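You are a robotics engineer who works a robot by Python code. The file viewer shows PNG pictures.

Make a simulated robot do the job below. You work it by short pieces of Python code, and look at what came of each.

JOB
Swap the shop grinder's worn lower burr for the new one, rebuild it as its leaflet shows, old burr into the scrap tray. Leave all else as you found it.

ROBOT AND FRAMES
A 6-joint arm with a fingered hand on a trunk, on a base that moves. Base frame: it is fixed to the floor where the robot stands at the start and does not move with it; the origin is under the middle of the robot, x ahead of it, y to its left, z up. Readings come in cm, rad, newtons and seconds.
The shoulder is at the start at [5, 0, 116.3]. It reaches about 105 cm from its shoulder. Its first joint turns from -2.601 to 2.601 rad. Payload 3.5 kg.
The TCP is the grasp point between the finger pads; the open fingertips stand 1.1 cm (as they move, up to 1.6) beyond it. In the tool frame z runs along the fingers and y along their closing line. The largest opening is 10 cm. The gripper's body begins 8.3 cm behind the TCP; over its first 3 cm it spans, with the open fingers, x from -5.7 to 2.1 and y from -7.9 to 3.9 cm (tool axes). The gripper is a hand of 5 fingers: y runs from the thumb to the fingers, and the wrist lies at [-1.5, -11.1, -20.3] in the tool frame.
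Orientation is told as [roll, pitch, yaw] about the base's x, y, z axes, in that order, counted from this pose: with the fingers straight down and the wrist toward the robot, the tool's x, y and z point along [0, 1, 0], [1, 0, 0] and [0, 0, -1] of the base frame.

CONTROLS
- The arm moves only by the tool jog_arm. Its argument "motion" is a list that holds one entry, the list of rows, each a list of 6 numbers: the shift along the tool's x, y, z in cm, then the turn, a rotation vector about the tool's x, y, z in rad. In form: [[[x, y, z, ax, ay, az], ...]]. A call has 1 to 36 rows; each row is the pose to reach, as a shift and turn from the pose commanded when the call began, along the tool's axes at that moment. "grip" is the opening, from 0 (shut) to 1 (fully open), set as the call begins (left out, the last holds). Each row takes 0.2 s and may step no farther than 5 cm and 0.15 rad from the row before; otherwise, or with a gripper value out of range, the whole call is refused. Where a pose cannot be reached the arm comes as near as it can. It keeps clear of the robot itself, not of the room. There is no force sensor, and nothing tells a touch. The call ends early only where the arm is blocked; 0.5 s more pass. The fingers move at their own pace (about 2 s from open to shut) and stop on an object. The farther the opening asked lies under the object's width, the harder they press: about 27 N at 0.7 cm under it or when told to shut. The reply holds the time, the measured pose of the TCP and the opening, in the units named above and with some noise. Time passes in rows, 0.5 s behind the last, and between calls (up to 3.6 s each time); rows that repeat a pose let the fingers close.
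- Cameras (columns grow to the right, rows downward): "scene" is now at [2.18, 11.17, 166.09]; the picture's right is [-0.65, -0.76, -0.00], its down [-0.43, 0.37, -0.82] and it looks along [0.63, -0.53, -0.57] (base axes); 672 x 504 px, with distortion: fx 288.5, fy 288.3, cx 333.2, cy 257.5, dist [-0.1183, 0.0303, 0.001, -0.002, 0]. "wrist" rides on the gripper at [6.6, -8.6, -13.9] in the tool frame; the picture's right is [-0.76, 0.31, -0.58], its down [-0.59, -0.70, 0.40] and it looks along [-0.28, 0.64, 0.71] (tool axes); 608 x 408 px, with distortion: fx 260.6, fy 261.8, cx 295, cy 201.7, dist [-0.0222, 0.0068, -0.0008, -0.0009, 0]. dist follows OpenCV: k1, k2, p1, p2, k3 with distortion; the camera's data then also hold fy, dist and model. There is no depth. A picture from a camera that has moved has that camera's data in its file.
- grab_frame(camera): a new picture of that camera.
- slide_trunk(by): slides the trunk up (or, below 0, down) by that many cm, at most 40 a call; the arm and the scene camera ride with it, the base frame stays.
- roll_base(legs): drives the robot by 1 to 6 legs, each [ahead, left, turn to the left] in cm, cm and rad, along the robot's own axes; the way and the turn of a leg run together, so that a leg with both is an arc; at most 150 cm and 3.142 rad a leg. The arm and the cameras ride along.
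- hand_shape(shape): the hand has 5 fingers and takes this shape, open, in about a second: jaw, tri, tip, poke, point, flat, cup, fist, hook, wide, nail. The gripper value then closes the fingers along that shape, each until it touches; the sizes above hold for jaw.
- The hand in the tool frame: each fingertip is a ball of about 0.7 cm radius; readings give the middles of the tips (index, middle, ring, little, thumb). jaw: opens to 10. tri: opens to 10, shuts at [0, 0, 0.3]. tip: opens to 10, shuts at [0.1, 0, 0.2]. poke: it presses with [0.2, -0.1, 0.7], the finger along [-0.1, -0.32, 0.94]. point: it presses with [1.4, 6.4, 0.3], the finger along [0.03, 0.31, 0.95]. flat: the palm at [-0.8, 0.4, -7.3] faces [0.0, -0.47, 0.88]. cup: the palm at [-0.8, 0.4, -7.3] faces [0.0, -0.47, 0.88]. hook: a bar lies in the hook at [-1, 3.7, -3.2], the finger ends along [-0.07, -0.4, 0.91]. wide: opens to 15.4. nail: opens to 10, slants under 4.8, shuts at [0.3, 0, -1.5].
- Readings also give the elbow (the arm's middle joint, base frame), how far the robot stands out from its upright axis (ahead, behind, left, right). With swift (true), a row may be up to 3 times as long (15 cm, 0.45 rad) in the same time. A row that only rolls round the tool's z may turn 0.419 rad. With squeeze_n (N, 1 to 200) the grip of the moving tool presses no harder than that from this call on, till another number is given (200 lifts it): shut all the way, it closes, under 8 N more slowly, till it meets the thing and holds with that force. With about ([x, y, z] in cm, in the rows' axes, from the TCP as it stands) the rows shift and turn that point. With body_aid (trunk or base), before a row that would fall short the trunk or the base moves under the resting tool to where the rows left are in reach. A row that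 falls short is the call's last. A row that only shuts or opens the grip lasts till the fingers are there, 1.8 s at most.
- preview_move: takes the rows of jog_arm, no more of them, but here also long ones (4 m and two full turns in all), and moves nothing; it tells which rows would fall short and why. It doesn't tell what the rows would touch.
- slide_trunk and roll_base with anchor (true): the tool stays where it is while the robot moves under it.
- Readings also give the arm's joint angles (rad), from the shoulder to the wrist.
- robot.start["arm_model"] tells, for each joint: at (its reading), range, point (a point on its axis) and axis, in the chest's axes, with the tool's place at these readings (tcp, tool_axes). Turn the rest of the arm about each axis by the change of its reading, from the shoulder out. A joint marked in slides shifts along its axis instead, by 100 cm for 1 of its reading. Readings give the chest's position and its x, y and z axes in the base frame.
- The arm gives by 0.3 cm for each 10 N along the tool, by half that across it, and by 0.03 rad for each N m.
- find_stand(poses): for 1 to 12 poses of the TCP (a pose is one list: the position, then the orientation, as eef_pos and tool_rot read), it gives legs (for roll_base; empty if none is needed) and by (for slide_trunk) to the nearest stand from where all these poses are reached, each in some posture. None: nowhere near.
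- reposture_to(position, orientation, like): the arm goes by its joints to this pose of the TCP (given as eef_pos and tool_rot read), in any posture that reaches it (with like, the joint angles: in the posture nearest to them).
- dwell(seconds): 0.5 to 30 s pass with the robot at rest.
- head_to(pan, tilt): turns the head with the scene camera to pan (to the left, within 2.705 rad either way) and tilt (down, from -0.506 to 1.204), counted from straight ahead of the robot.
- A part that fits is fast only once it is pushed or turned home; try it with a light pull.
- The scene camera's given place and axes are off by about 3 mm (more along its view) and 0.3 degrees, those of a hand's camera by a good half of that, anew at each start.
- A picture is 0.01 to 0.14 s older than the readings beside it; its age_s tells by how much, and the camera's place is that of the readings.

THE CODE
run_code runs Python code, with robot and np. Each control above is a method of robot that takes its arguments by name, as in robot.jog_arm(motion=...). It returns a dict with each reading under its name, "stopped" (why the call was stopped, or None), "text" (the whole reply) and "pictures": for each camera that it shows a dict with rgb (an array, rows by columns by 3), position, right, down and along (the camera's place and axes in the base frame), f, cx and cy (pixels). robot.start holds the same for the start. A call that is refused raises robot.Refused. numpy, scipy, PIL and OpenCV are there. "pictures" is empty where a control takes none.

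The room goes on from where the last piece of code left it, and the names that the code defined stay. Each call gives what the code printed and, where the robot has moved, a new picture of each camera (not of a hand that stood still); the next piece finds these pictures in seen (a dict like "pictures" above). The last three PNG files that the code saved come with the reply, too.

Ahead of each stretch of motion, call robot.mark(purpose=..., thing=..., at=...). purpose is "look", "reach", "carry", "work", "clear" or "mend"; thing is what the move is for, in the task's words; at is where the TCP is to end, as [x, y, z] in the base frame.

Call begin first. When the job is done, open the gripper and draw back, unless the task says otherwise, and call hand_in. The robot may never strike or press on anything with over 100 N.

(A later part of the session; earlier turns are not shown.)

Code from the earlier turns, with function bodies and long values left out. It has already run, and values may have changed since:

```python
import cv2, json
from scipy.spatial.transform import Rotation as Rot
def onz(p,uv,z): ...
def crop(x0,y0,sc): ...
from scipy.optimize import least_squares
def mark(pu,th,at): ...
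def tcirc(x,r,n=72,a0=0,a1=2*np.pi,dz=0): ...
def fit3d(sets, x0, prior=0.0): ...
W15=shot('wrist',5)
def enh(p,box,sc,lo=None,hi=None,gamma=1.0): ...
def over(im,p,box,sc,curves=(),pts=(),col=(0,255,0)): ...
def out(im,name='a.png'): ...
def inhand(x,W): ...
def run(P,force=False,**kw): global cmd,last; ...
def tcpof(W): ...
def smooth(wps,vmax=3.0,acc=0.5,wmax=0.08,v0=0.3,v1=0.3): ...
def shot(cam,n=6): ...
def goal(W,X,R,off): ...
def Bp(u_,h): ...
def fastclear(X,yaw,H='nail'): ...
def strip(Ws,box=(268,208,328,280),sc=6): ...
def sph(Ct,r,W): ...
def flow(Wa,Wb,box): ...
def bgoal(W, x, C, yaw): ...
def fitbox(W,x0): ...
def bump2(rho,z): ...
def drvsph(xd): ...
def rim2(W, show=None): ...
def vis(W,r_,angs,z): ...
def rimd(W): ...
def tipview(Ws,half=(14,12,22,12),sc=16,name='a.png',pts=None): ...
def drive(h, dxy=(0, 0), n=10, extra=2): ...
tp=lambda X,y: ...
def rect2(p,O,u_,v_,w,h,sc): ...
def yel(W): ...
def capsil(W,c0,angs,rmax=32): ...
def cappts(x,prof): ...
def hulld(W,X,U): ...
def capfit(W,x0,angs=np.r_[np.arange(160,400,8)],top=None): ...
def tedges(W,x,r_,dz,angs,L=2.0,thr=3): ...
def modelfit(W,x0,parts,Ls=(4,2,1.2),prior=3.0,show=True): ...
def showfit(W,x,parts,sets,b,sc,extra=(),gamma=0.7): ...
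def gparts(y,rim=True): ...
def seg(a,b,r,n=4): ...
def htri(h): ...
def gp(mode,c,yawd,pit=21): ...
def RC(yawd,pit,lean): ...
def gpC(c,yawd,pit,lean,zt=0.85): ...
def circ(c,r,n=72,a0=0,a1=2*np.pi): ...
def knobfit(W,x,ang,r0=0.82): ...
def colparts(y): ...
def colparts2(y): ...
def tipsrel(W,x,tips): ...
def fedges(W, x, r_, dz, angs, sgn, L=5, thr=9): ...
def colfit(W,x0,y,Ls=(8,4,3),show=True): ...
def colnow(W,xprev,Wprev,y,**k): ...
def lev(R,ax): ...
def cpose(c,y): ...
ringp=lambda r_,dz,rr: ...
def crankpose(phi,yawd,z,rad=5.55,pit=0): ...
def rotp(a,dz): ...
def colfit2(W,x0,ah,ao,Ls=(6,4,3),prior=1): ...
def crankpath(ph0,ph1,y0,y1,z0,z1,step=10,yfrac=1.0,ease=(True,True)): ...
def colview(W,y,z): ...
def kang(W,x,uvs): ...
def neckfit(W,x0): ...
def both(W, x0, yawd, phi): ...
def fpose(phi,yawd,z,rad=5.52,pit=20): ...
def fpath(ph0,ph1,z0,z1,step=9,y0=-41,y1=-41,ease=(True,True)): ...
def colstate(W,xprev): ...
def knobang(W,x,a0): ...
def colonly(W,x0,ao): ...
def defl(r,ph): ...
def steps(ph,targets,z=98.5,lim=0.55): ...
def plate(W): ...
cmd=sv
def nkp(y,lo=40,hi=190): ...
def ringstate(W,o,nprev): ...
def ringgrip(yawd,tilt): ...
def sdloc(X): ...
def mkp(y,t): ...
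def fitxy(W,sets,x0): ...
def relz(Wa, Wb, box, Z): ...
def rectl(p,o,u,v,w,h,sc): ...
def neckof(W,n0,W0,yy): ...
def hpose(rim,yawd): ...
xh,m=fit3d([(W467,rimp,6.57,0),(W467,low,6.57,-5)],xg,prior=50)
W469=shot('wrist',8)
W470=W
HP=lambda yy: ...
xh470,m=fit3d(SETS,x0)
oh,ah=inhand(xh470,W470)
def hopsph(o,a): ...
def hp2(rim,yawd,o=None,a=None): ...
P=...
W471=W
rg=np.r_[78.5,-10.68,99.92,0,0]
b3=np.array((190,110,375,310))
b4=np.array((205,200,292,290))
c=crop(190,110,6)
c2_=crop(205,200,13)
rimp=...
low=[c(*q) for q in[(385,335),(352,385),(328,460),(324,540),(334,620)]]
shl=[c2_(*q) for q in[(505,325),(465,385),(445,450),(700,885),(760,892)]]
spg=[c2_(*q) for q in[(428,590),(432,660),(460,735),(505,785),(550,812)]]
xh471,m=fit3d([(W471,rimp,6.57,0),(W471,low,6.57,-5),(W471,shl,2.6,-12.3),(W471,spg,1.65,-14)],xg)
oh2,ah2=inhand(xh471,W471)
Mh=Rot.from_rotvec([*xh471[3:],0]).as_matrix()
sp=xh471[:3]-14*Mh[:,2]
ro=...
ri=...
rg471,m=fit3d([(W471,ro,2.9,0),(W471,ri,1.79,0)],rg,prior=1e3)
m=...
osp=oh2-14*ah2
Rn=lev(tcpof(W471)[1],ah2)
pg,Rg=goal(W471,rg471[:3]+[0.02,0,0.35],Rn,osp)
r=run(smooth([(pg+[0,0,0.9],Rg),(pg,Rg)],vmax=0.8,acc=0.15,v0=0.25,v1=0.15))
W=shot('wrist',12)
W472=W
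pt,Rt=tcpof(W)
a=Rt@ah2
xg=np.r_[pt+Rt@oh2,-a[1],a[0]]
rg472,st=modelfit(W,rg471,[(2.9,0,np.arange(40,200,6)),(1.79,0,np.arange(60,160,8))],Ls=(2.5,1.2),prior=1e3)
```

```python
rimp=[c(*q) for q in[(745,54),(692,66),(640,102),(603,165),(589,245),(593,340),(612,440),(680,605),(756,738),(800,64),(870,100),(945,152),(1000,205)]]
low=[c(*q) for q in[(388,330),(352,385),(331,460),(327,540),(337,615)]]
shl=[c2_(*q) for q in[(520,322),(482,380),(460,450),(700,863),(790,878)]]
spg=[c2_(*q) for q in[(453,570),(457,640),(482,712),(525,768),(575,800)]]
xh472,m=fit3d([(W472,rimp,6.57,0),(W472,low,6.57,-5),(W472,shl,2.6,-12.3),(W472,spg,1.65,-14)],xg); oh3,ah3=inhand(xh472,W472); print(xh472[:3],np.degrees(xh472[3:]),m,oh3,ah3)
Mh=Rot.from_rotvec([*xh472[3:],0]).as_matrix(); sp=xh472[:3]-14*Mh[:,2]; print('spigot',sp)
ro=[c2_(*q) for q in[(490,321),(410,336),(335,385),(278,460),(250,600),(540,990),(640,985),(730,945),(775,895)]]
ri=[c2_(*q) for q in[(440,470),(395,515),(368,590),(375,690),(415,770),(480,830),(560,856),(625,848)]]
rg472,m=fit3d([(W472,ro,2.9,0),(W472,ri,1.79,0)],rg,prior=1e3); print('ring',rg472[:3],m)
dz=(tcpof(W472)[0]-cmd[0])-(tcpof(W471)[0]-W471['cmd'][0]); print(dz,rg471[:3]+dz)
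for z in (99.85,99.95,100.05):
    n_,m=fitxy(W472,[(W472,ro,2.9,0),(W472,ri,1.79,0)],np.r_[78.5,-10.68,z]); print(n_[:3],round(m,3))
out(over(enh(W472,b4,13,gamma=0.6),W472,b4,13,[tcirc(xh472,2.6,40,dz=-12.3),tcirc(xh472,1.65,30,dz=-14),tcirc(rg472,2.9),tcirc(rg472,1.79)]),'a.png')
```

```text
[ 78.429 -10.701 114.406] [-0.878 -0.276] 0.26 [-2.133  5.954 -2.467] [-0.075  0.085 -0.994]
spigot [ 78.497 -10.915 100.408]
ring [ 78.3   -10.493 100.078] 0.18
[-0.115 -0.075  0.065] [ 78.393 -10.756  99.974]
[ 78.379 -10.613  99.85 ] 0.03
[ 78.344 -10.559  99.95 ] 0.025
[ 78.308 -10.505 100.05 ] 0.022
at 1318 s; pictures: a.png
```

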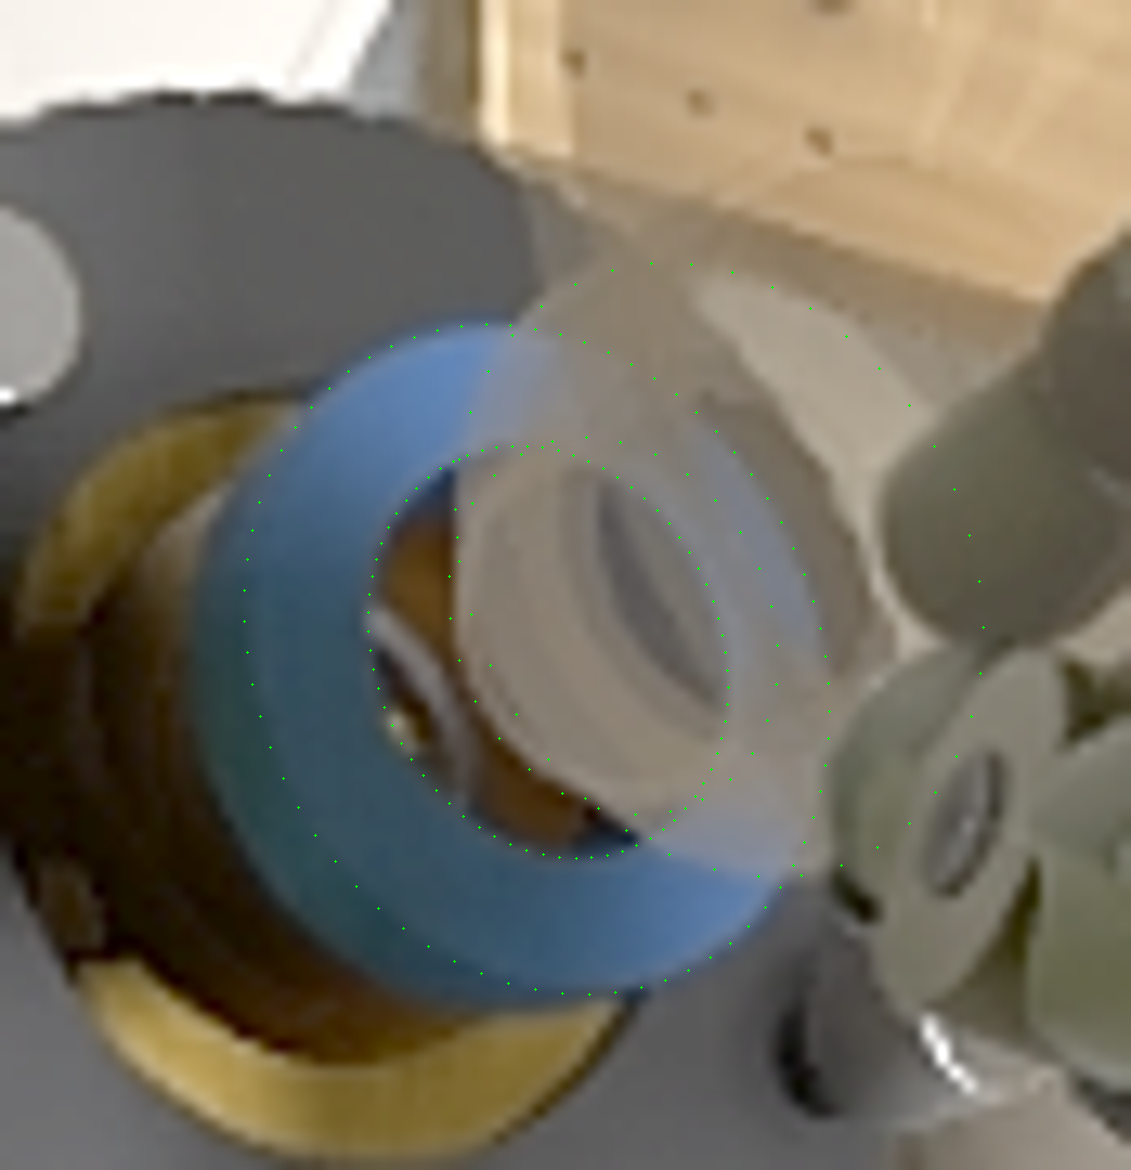

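```python
osp=oh3-14*ah3
Rn=lev(tcpof(W472)[1],(ah3+ah2)/np.linalg.norm(ah3+ah2))
RG=np.array([78.345,-10.56,99.97])
pg,Rg=goal(W472,RG+[0.02,-0.02,0.3],Rn,osp); print(pg-cmd[0])
r=run([(cmd[0]*0.6+pg*0.4+[0,0,0.05],Rg),(cmd[0]*0.2+pg*0.8+[0,0,0.05],Rg),(pg,Rg),(pg-[0,0,0.12],Rg),(pg-[0,0,0.3],Rg),(pg-[0,0,0.5],Rg),(pg-[0,0,0.7],Rg)]); print(r['fingertips'])
W=shot('wrist',12); W473=W; pt,Rt=tcpof(W)
a=Rt@ah3; xg=np.r_[pt+Rt@oh3,-a[1],a[0]]; print(pt-cmd[0],pt+Rt@osp)
out(over(enh(W,b4,13,gamma=0.6),W,b4,13,[tcirc(xg,2.6,40,dz=-12.3),tcirc(xg,1.65,30,dz=-14)]),'a.png')
out(over(enh(W,b3,6,gamma=0.8),W,b3,6,[tcirc(xg,6.57,120),tcirc(xg,6.57,120,dz=-5)]),'b.png')
```

```text
[-0.129  0.259 -0.106]
t 1319.5 pos [ 73.873  -6.161 110.58 ] err [-0.186  0.171  0.331] rerr [-5.  2.  1.] gap 0.02 q [-0.688, 1.735, 0.0, 0.099, -0.698, -1.466, 1.094]
[[0.49, 0.53, 0.19], [-0.97, 0.05, 0.12], [-2.68, 0.06, -0.04], [-4.27, 1.46, -1.23], [0.01, -0.66, 0.37]]
[-0.206  0.063  0.396] [ 78.281 -10.496  99.816]
at 1320 s; pictures: scene, wrist, a.png, b.png
```

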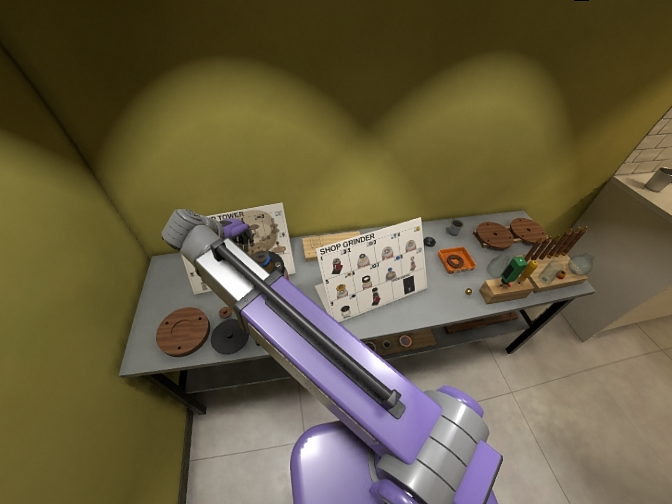

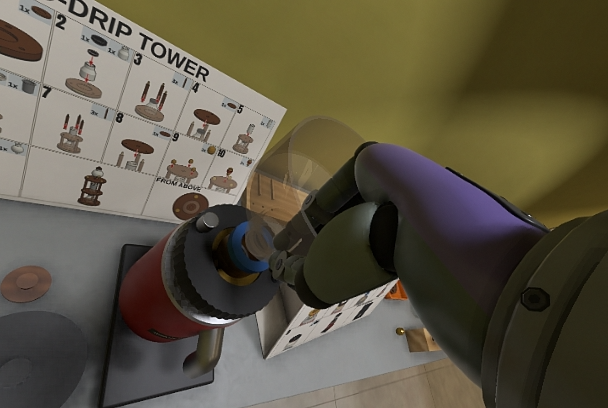

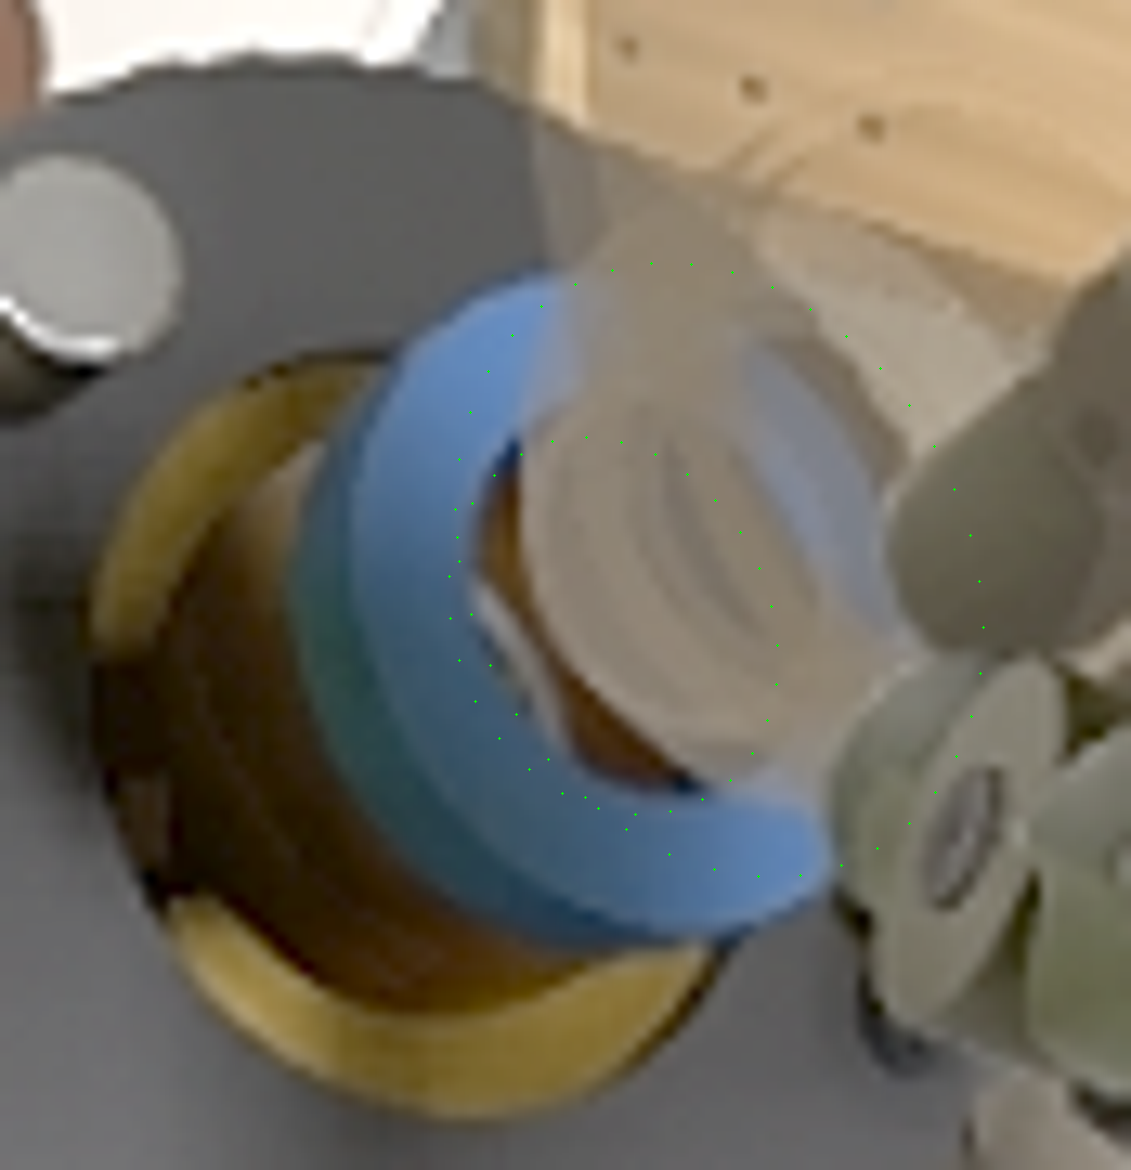

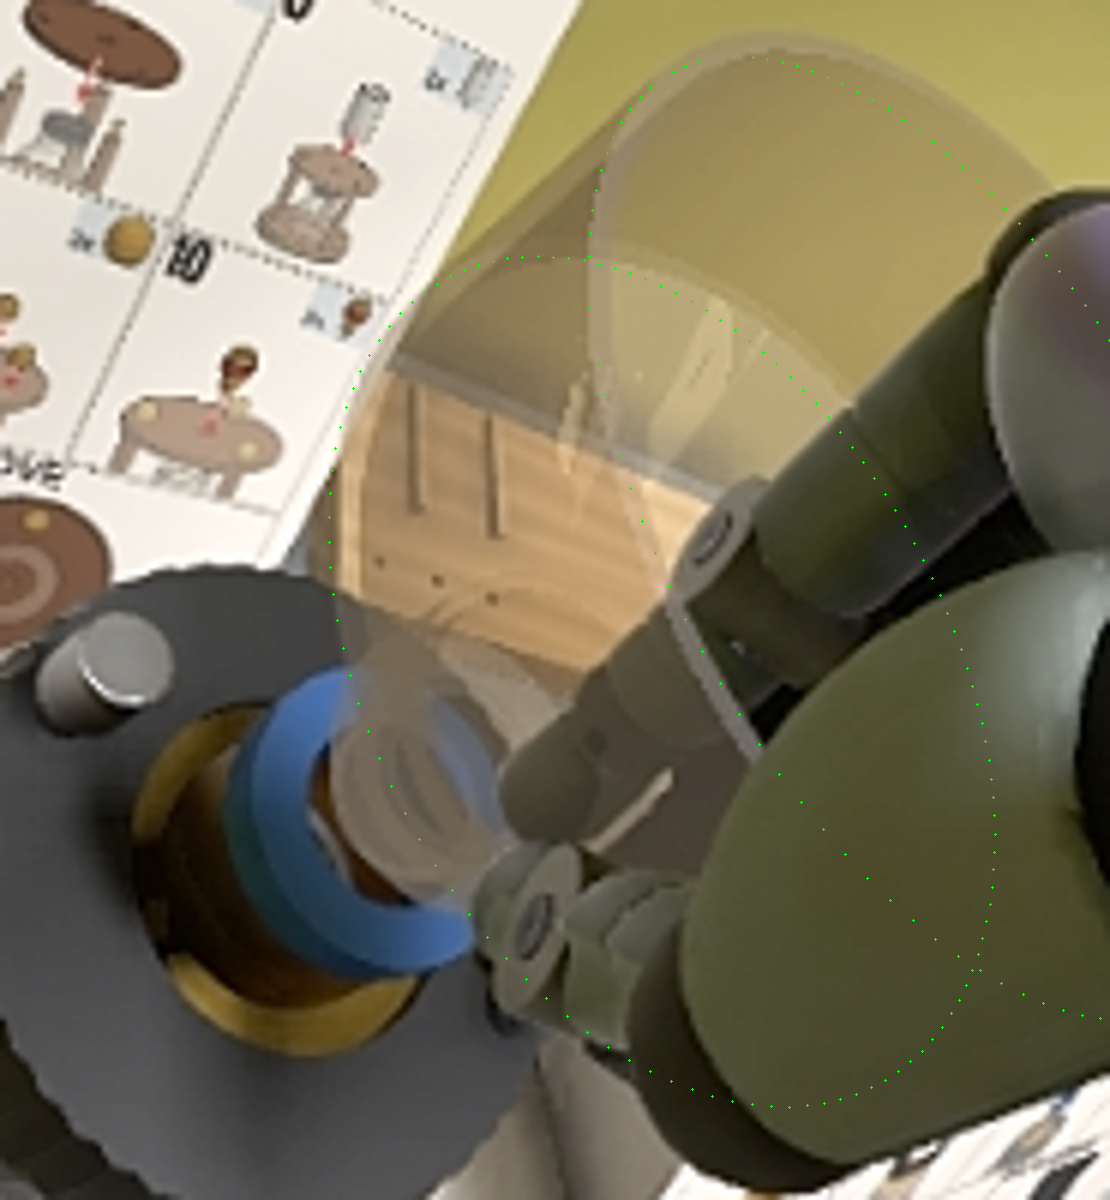

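```python
ro3=[c2_(*q) for q in[(550,272),(470,295),(405,350),(365,430),(350,530),(365,640),(410,750),(490,845),(590,912),(690,937),(780,915)]]
ri3=[c2_(*q) for q in[(515,435),(482,485),(470,560),(482,640),(520,720),(580,775),(650,793),(695,790)]]
rg473,m=fit3d([(W473,ro3,2.9,0),(W473,ri3,1.79,0)],rg,prior=3); print('ring',rg473[:3],np.degrees(rg473[3:]),m)
sp3=[c2_(*q) for q in[(522,460),(519,520),(530,590),(560,660),(610,722),(670,766),(720,786)]]
for nm,W_,E,R_ in (('473',W473,sp3,rg473),('472',W472,spg,np.r_[RG,0,0])):
    for h in (0,0.2,0.4):
        X=np.array([onz(W_,e,R_[2]+h) for e in E])[:,:2]-R_[:2]
        o=least_squares(lambda v:np.linalg.norm(X-v[:2],axis=1)-v[2],[0,0,1.6]); 
        o2=least_squares(lambda v:np.linalg.norm(X-v[:2],axis=1)-1.65,[0,0]); print(nm,h,o.x.round(2),'r1.65:',o2.x.round(2),np.abs(o2.fun).max().round(3))
def lc(W_,bx,sc):
    a=W_['rgb'][bx[1]:bx[3],bx[0]:bx[2]].astype(np.float32); a=cv2.resize(a,None,fx=sc,fy=sc,interpolation=cv2.INTER_CUBIC)
    g=cv2.GaussianBlur(a,(0,0),sc*4); return np.clip(128+(a-g)*9+(g-g.mean())*0.6,0,255).astype(np.uint8)
out(np.hstack([lc(W_,(228,208,288,275),11) for W_ in (W472,W473)]),'a.png')
out(np.hstack([lc(W_,(228,208,288,275),11) for W_ in (W470,W471)]),'b.png')
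```

```text
ring [ 78.461 -10.557 100.161] [2.263 0.543] 0.27
473 0 [ 0.53 -0.82  2.11] r1.65: [ 0.18 -0.39] 0.154
473 0.2 [ 0.43 -0.68  2.09] r1.65: [ 0.1  -0.27] 0.146
473 0.4 [ 0.33 -0.54  2.07] r1.65: [ 0.02 -0.14] 0.138
472 0 [ 0.29 -0.63  1.64] r1.65: [ 0.3  -0.63] 0.012
472 0.2 [ 0.2  -0.49  1.63] r1.65: [ 0.22 -0.51] 0.012
472 0.4 [ 0.12 -0.36  1.62] r1.65: [ 0.14 -0.39] 0.012
at 1320 s; pictures: a.png, b.png
```

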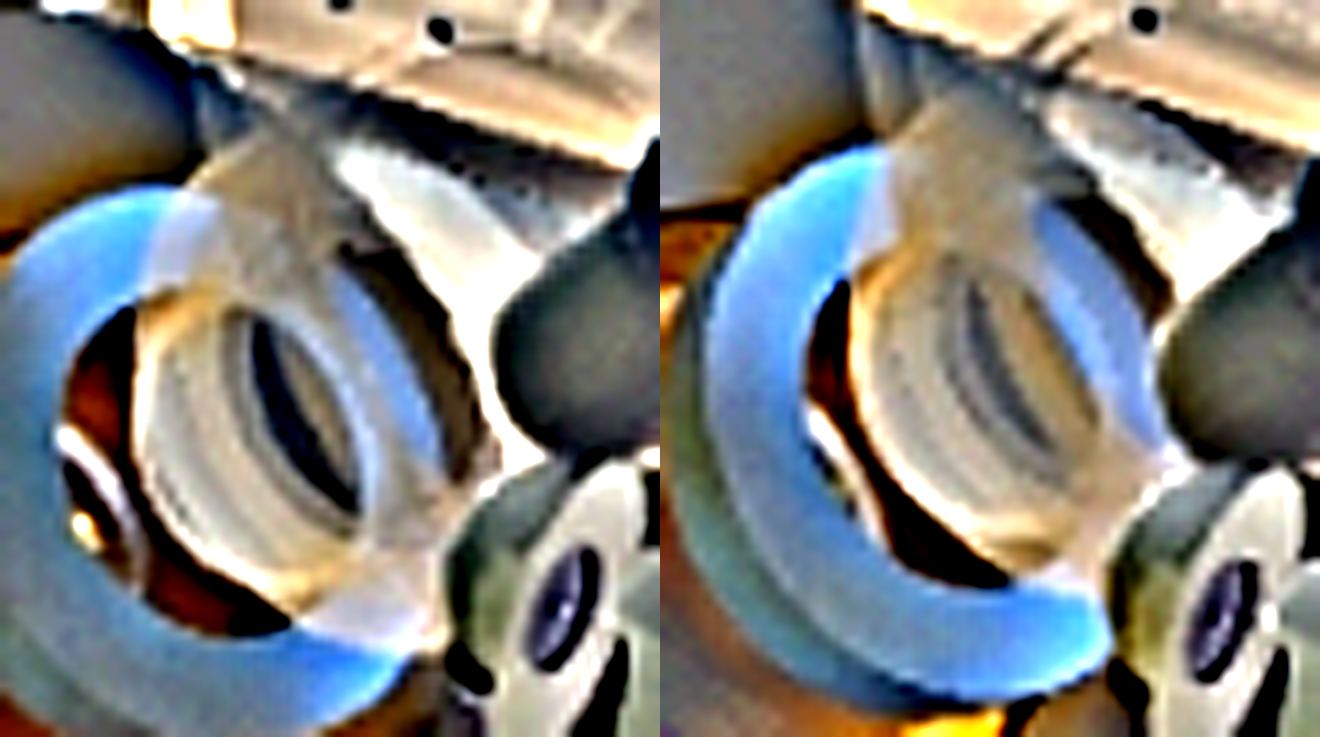

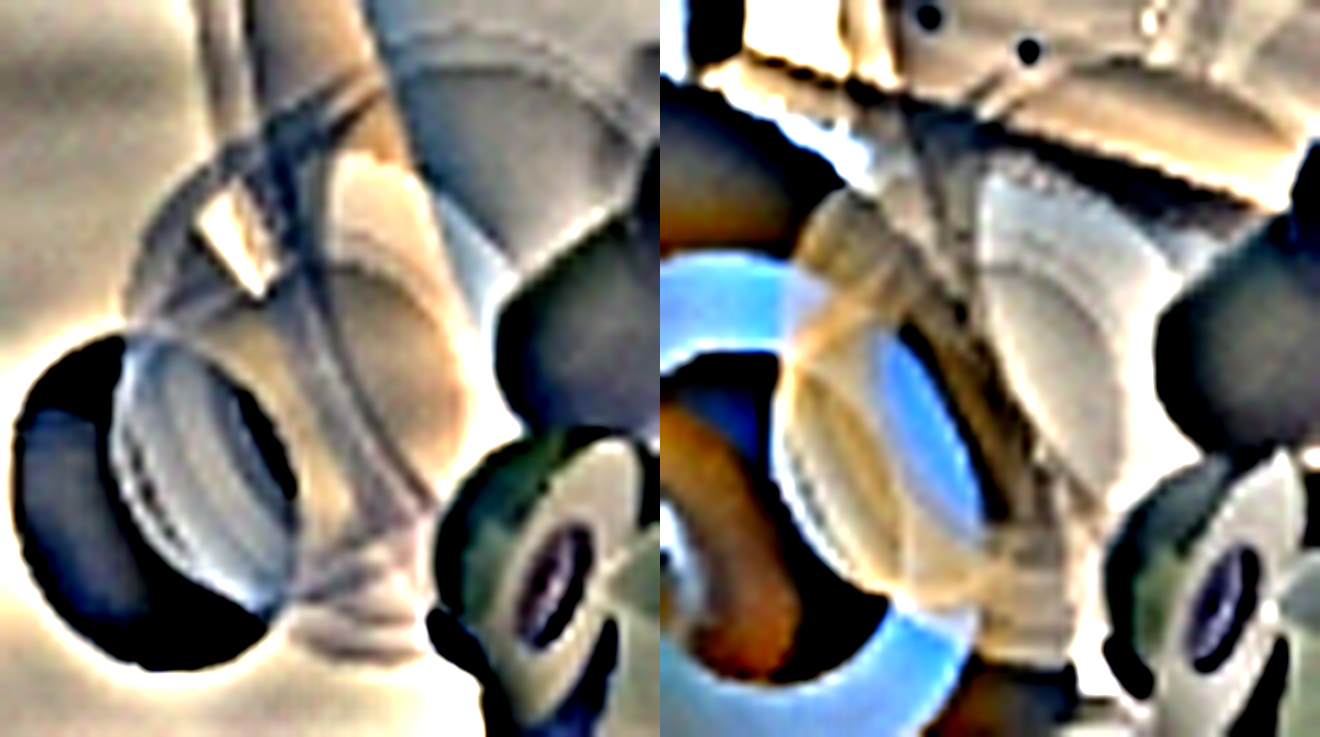

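```python
mark('mend','hopper',cmd[0]+[-0.15,0.3,0.9])
p0=cmd[0].copy(); RR=cmd[1].copy()
r=run([(p0+d,RR) for d in np.array([[0,0,0.3],[0,0,0.6],[-0.03,0.06,0.85],[-0.09,0.18,1.0],[-0.15,0.3,1.0]])]); print(r['fingertips'])
W=shot('wrist',12); W474=W; pt,Rt=tcpof(W); print(pt-cmd[0])
a=Rt@ah3; xg=np.r_[pt+Rt@oh3,-a[1],a[0]]
out(over(enh(W,b4,13,gamma=0.6),W,b4,13,[tcirc(xg,2.6,40,dz=-12.3),tcirc(xg,1.65,30,dz=-14)]),'a.png')
out(over(enh(W,b3,6,gamma=0.8),W,b3,6,[tcirc(xg,6.57,120),tcirc(xg,6.57,120,dz=-5)]),'b.png')
```

```text
t 1321.1 pos [ 73.977  -6.057 111.31 ] err [ 0.068 -0.025  0.061] rerr [ 0.  5. -1.] gap 0.02 q [-0.691, 1.749, 0.0, 0.101, -0.696, -1.48, 1.089]
[[0.76, 0.49, 0.23], [-1.28, 0.2, 0.24], [-2.96, 0.28, 0.12], [-4.27, 1.46, -1.23], [-0.04, -0.78, 0.28]]
[0.084 0.127 0.179]
at 1321 s; pictures: scene, wrist, a.png, b.png
```

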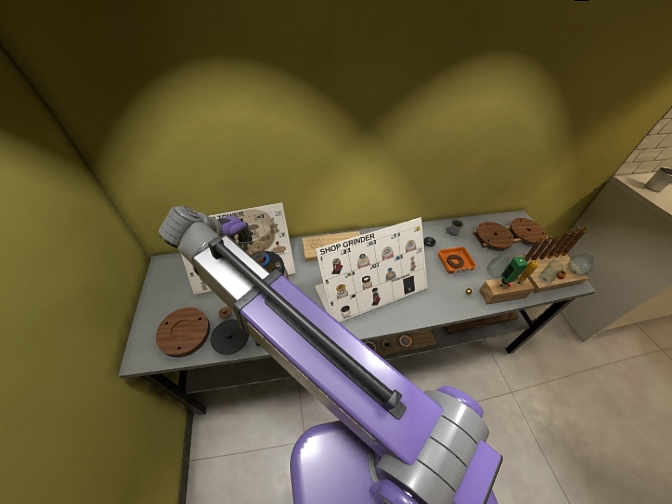

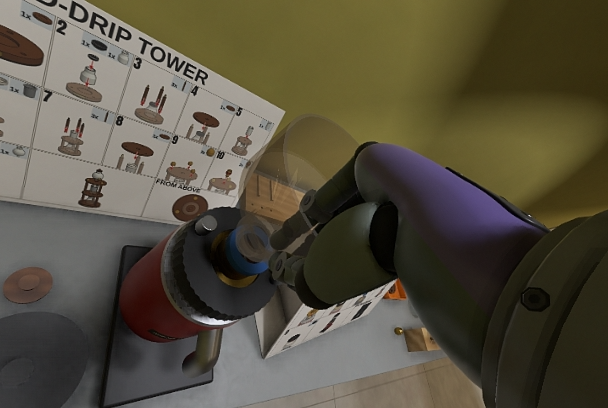

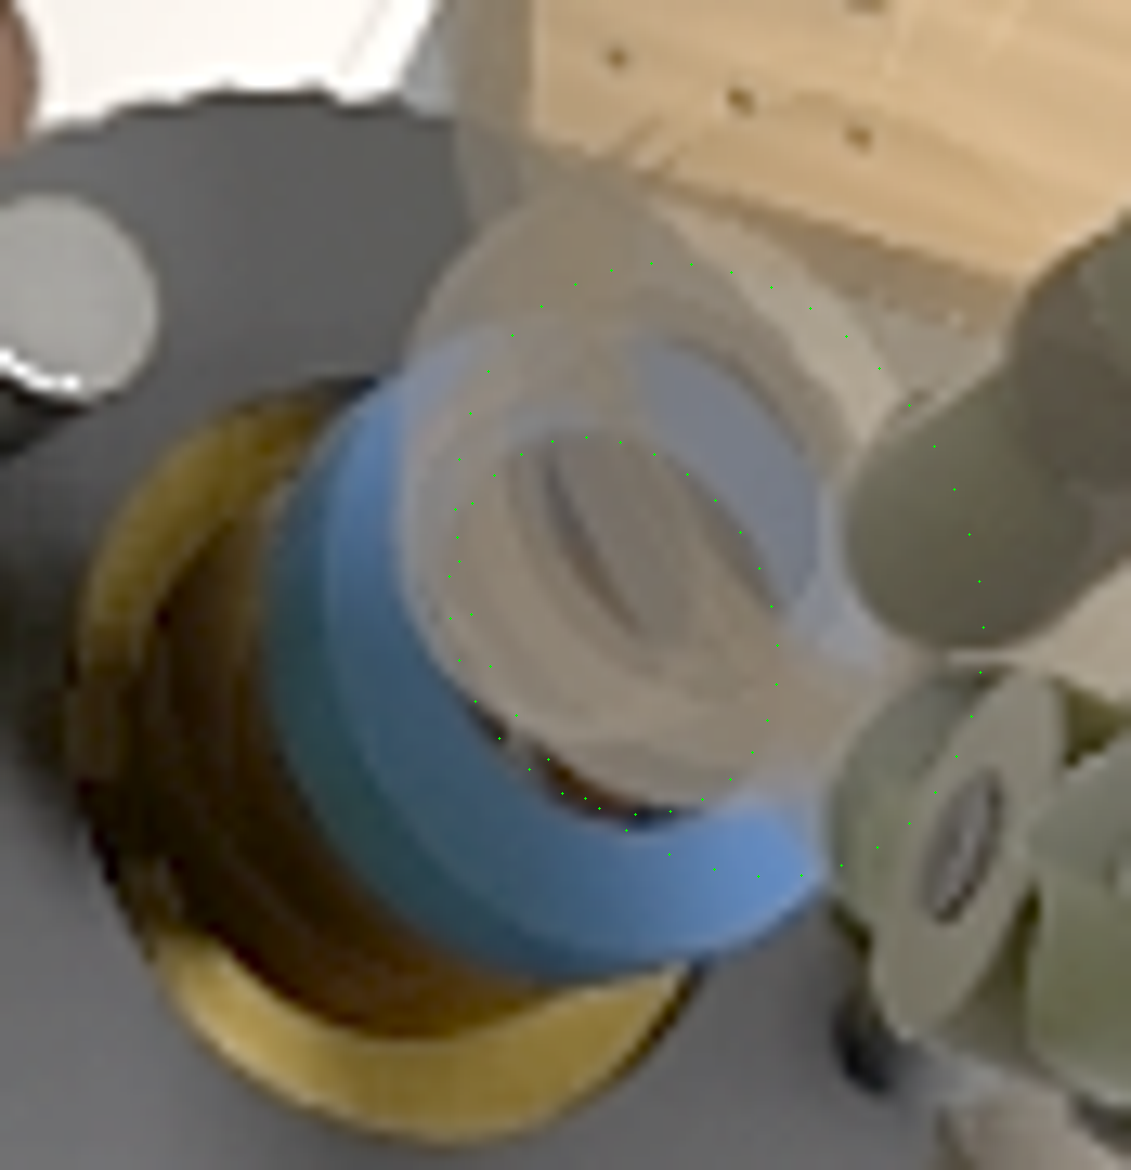

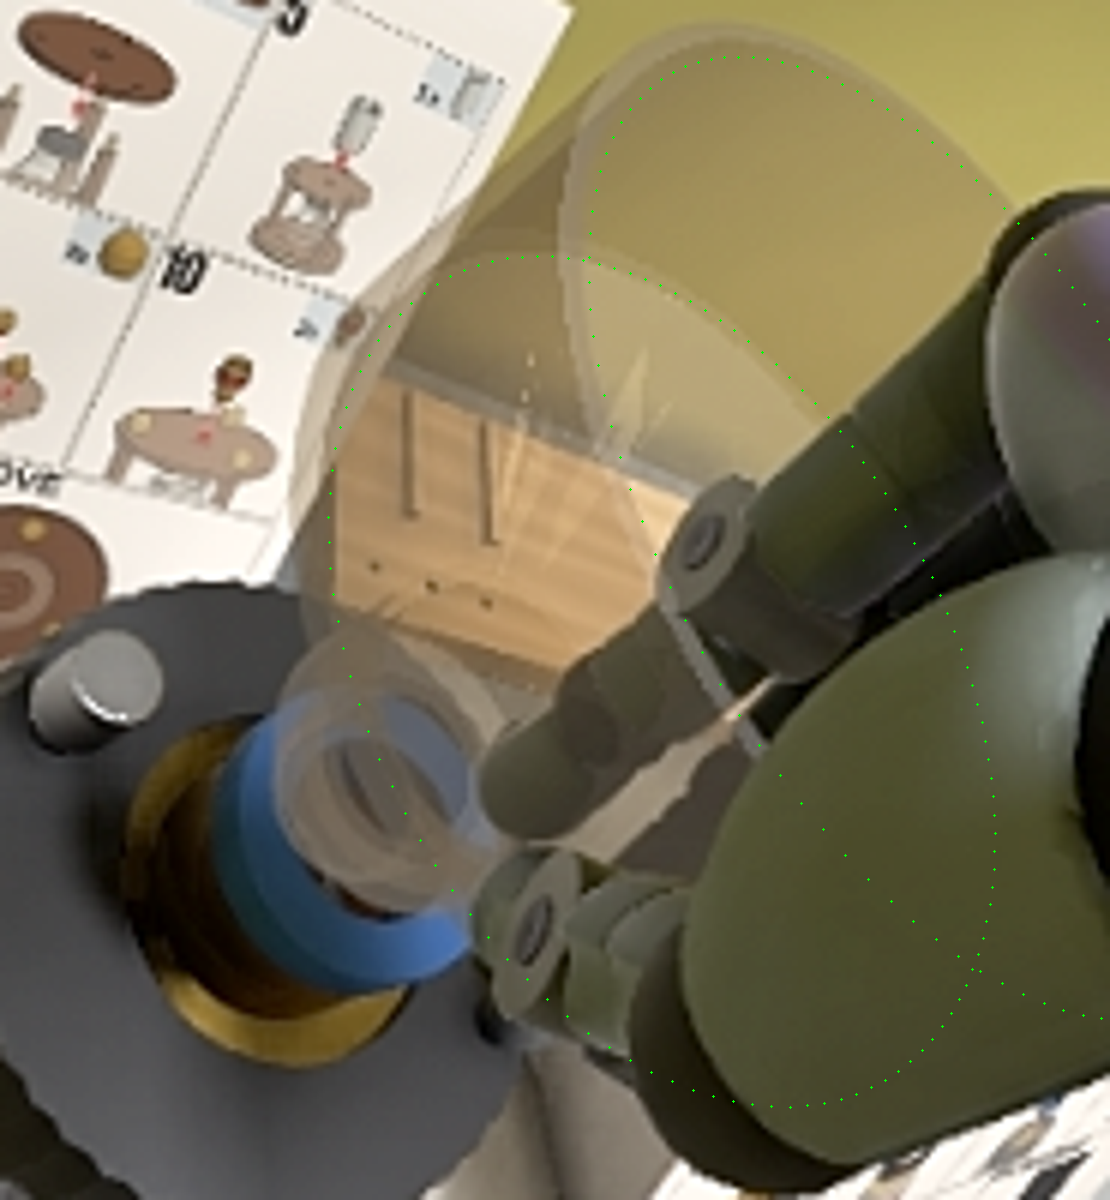

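```python
rimp=[c(*q) for q in[(735,22),(680,30),(622,62),(580,125),(560,220),(563,320),(590,440),(662,610),(750,752),(800,35),(880,78),(950,135),(1010,198)]]
low=[c(*q) for q in[(370,300),(330,350),(303,420),(290,500),(300,620)]]
shl=[c2_(*q) for q in[(490,225),(435,295),(402,380),(392,480),(405,580),(445,670),(505,735),(580,785),(680,806)]]
xh474,m=fit3d([(W474,rimp,6.57,0),(W474,low,6.57,-5),(W474,shl,2.6,-12.3)],xg); oh4,ah4=inhand(xh474,W474); print(xh474[:3],np.degrees(xh474[3:]),m,oh4,ah4)
Mh=Rot.from_rotvec([*xh474[3:],0]).as_matrix(); sp=xh474[:3]-14*Mh[:,2]; print('spigot',sp)
ro4=[c2_(*q) for q in[(390,385),(345,450),(323,560),(335,680),(380,790),(460,880),(560,940),(660,958),(750,935),(810,890),(470,335),(700,335),(770,400),(820,480)]]
ri4=[c2_(*q) for q in[(465,705),(500,760),(560,808),(640,827),(700,812)]]
rg474,m=fit3d([(W474,ro4[:11],2.9,0),(W474,ri4,1.79,0)],rg,prior=3); print('ring',rg474[:3],np.degrees(rg474[3:]),m)
for z in (99.9,100.0,100.1):
    n_,m=fitxy(W474,[(W474,ro4[:11],2.9,0),(W474,ri4,1.79,0)],np.r_[78.5,-10.68,z]); print(n_[:3],round(m,3))
out(over(enh(W474,b4,13,gamma=0.6),W474,b4,13,[tcirc(xh474,2.6,40,dz=-12.3),tcirc(xh474,1.65,30,dz=-14),tcirc(rg474,2.9)]),'a.png')
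out(lc(W474,(222,200,292,280),14),'b.png')
out(over(enh(W,b3,6,gamma=0.8),W,b3,6,[tcirc(xh474,6.57,120),tcirc(xh474,6.57,120,dz=-5)]),'c.png')
```

```text
[ 78.335  -9.499 114.741] [ 0.247 -1.665] 0.66 [-1.646  5.735 -2.672] [-0.095  0.068 -0.993]
spigot [ 78.742  -9.439 100.747]
ring [ 78.716 -10.676  99.733] [0.29  1.424] 0.11
[ 78.677 -10.601  99.9  ] 0.018
[ 78.643 -10.543 100.   ] 0.022
[ 78.609 -10.486 100.1  ] 0.027
at 1321 s; pictures: a.png, b.png, c.png
```

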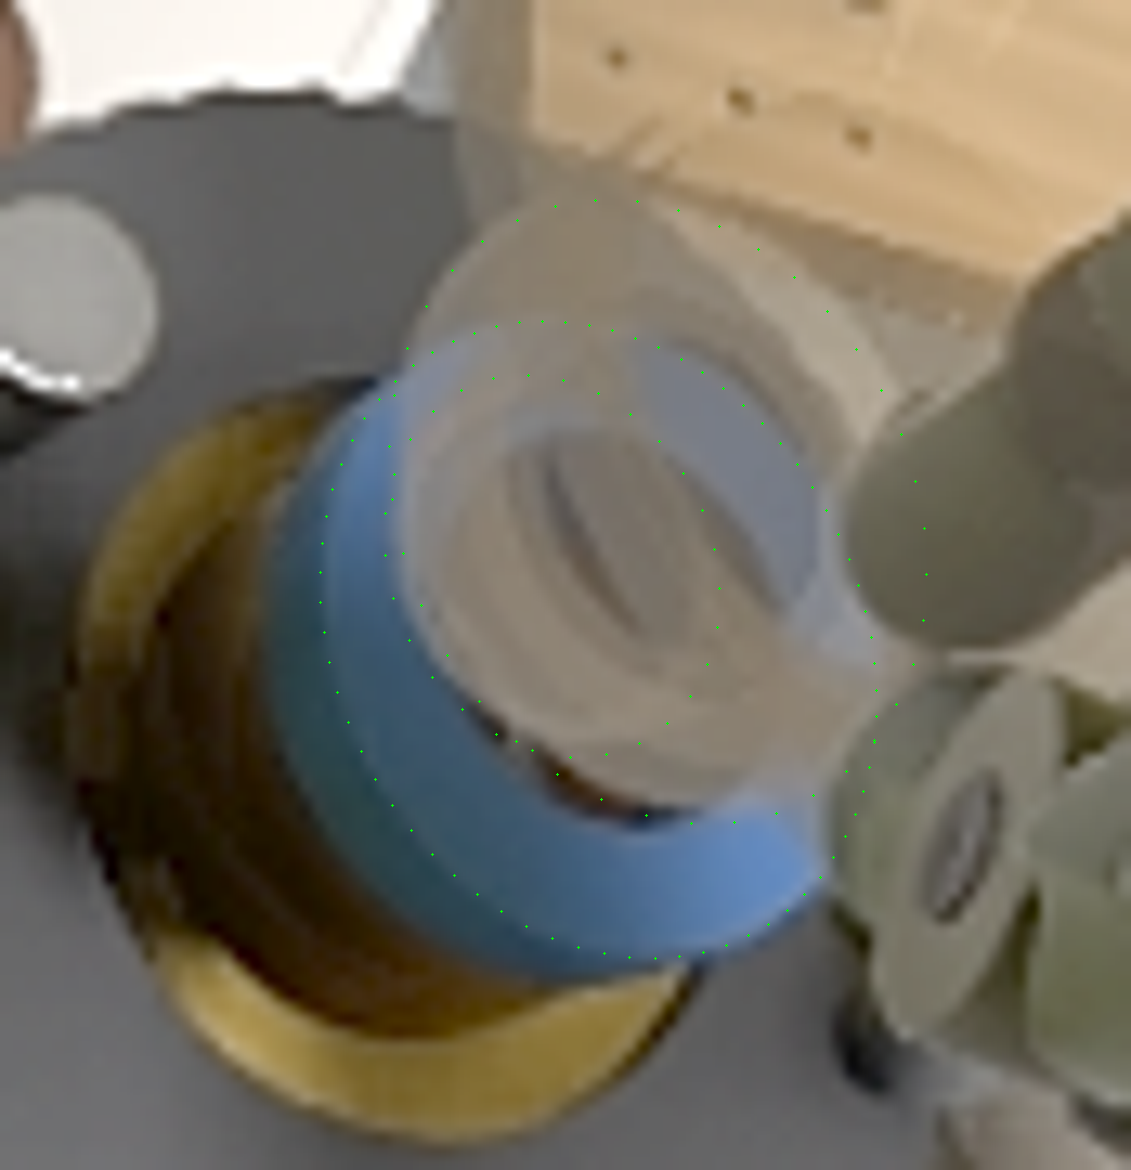

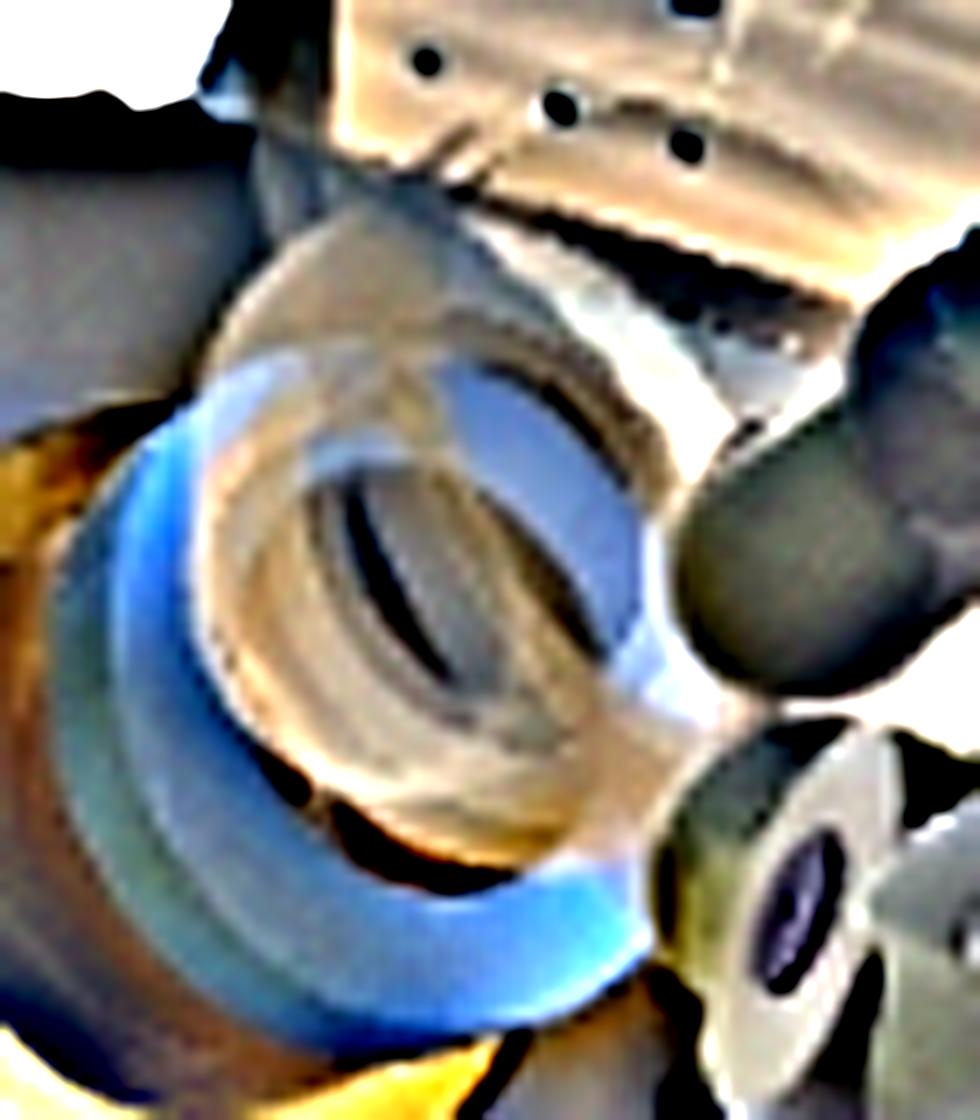

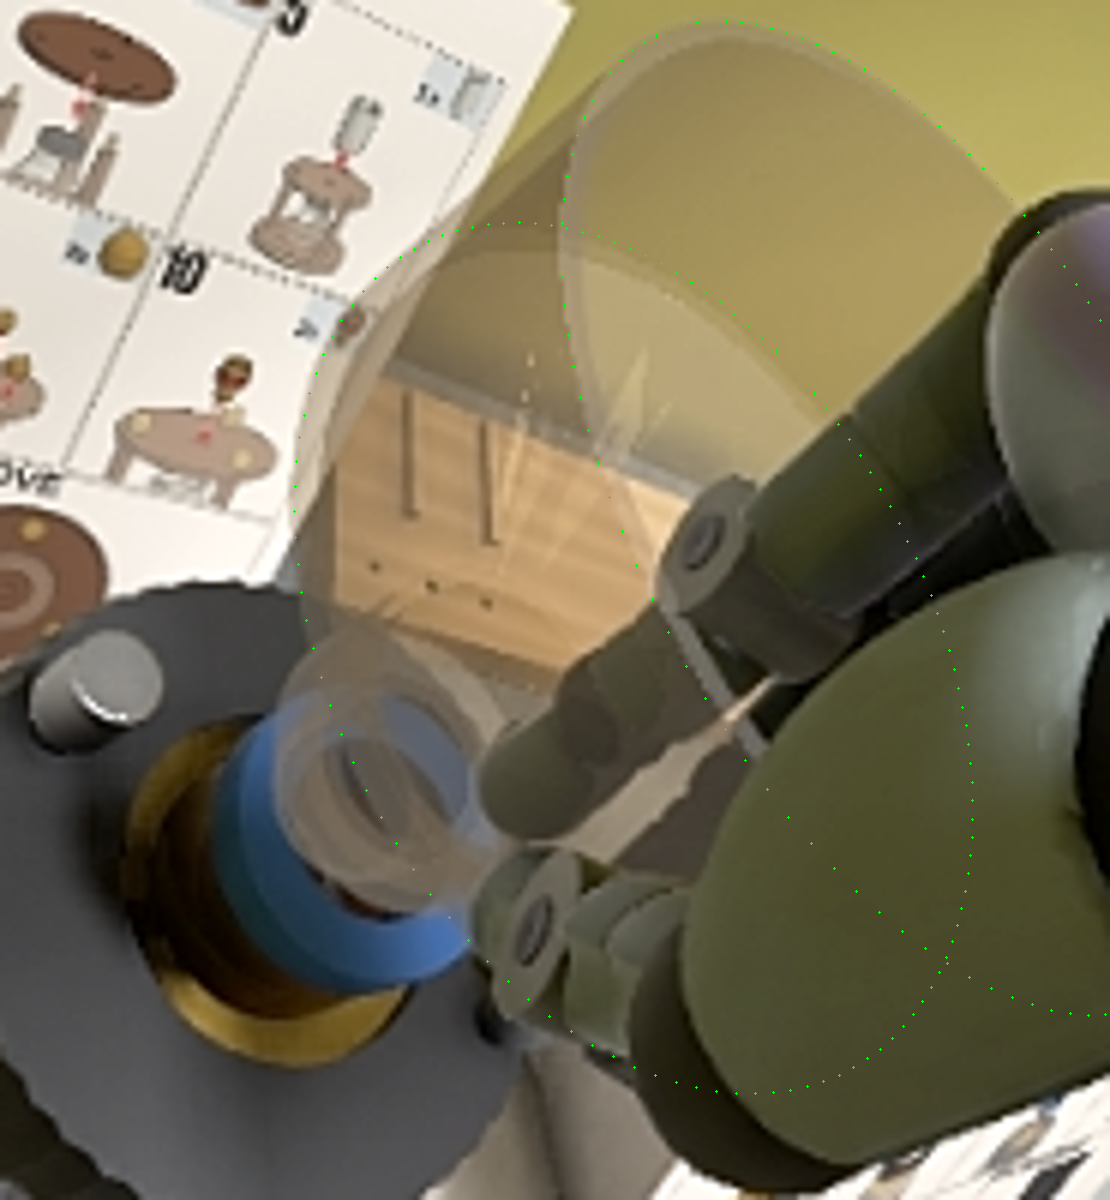

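```python
rimp3=[c(*q) for q in[(780,32),(715,45),(650,92),(608,160),(590,250),(590,350),(608,450),(668,610),(748,752),(850,45),(920,80),(990,135),(1040,180)]]
low3=[c(*q) for q in[(400,320),(362,380),(341,450),(335,540)]]
shl3=[c2_(*q) for q in[(640,215),(585,262),(548,330),(525,420),(740,793)]]
sp3b=sp3[1:6]
xh473,m=fit3d([(W473,rimp3,6.57,0),(W473,low3,6.57,-5),(W473,shl3,2.6,-12.3)],np.r_[78.4,-10.5,114,0,0]); print(xh473[:3],np.degrees(xh473[3:]),m)
M3=Rot.from_rotvec([*xh473[3:],0]).as_matrix(); s3=xh473[:3]-14*M3[:,2]; print('model spigot - ring',s3-rg473[:3], 'ring pose z by mount', 99.97+(tcpof(W473)[0]-W473['cmd'][0])[2]*0)
out(over(enh(W473,b3,6,gamma=0.8),W473,b3,6,[tcirc(xh473,6.57,120),tcirc(xh473,6.57,120,dz=-5),tcirc(xh473,2.6,40,dz=-12.3),tcirc(xh473,1.65,30,dz=-14)]),'a.png')
# seated at the factory and in the socket: where does the model put things?
xh469,m=modelfit(W469,np.r_[xh470[:3]-[0,0,3.1],xh470[3:]],[(6.57,0,-46+np.arange(-25,75,5)),(6.57,-5,-46+np.arange(62,130,6))],Ls=(2.0,1.2),prior=30)
print('in socket: rim above board',xh469[2]-74.55, 'hover',xh[2]-74.55)
out(enh(W15,(190,110,375,310),6,gamma=0.8),'b.png')
```

```text
[ 78.036 -10.26  114.219] [-2.664 -3.405] 0.39
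model spigot - ring [ 0.406 -0.354  0.098] ring pose z by mount 99.97
fit [105.63  -47.566  86.936] [ 1.2 -0.3] rms 0.15 [13, 5] in hand [-2.45  6.34 -2.16] [-0.099  0.118 -0.988]
in socket: rim above board 12.386449999171205 hover 12.439067501562008
at 1321 s; pictures: a.png, b.png
```

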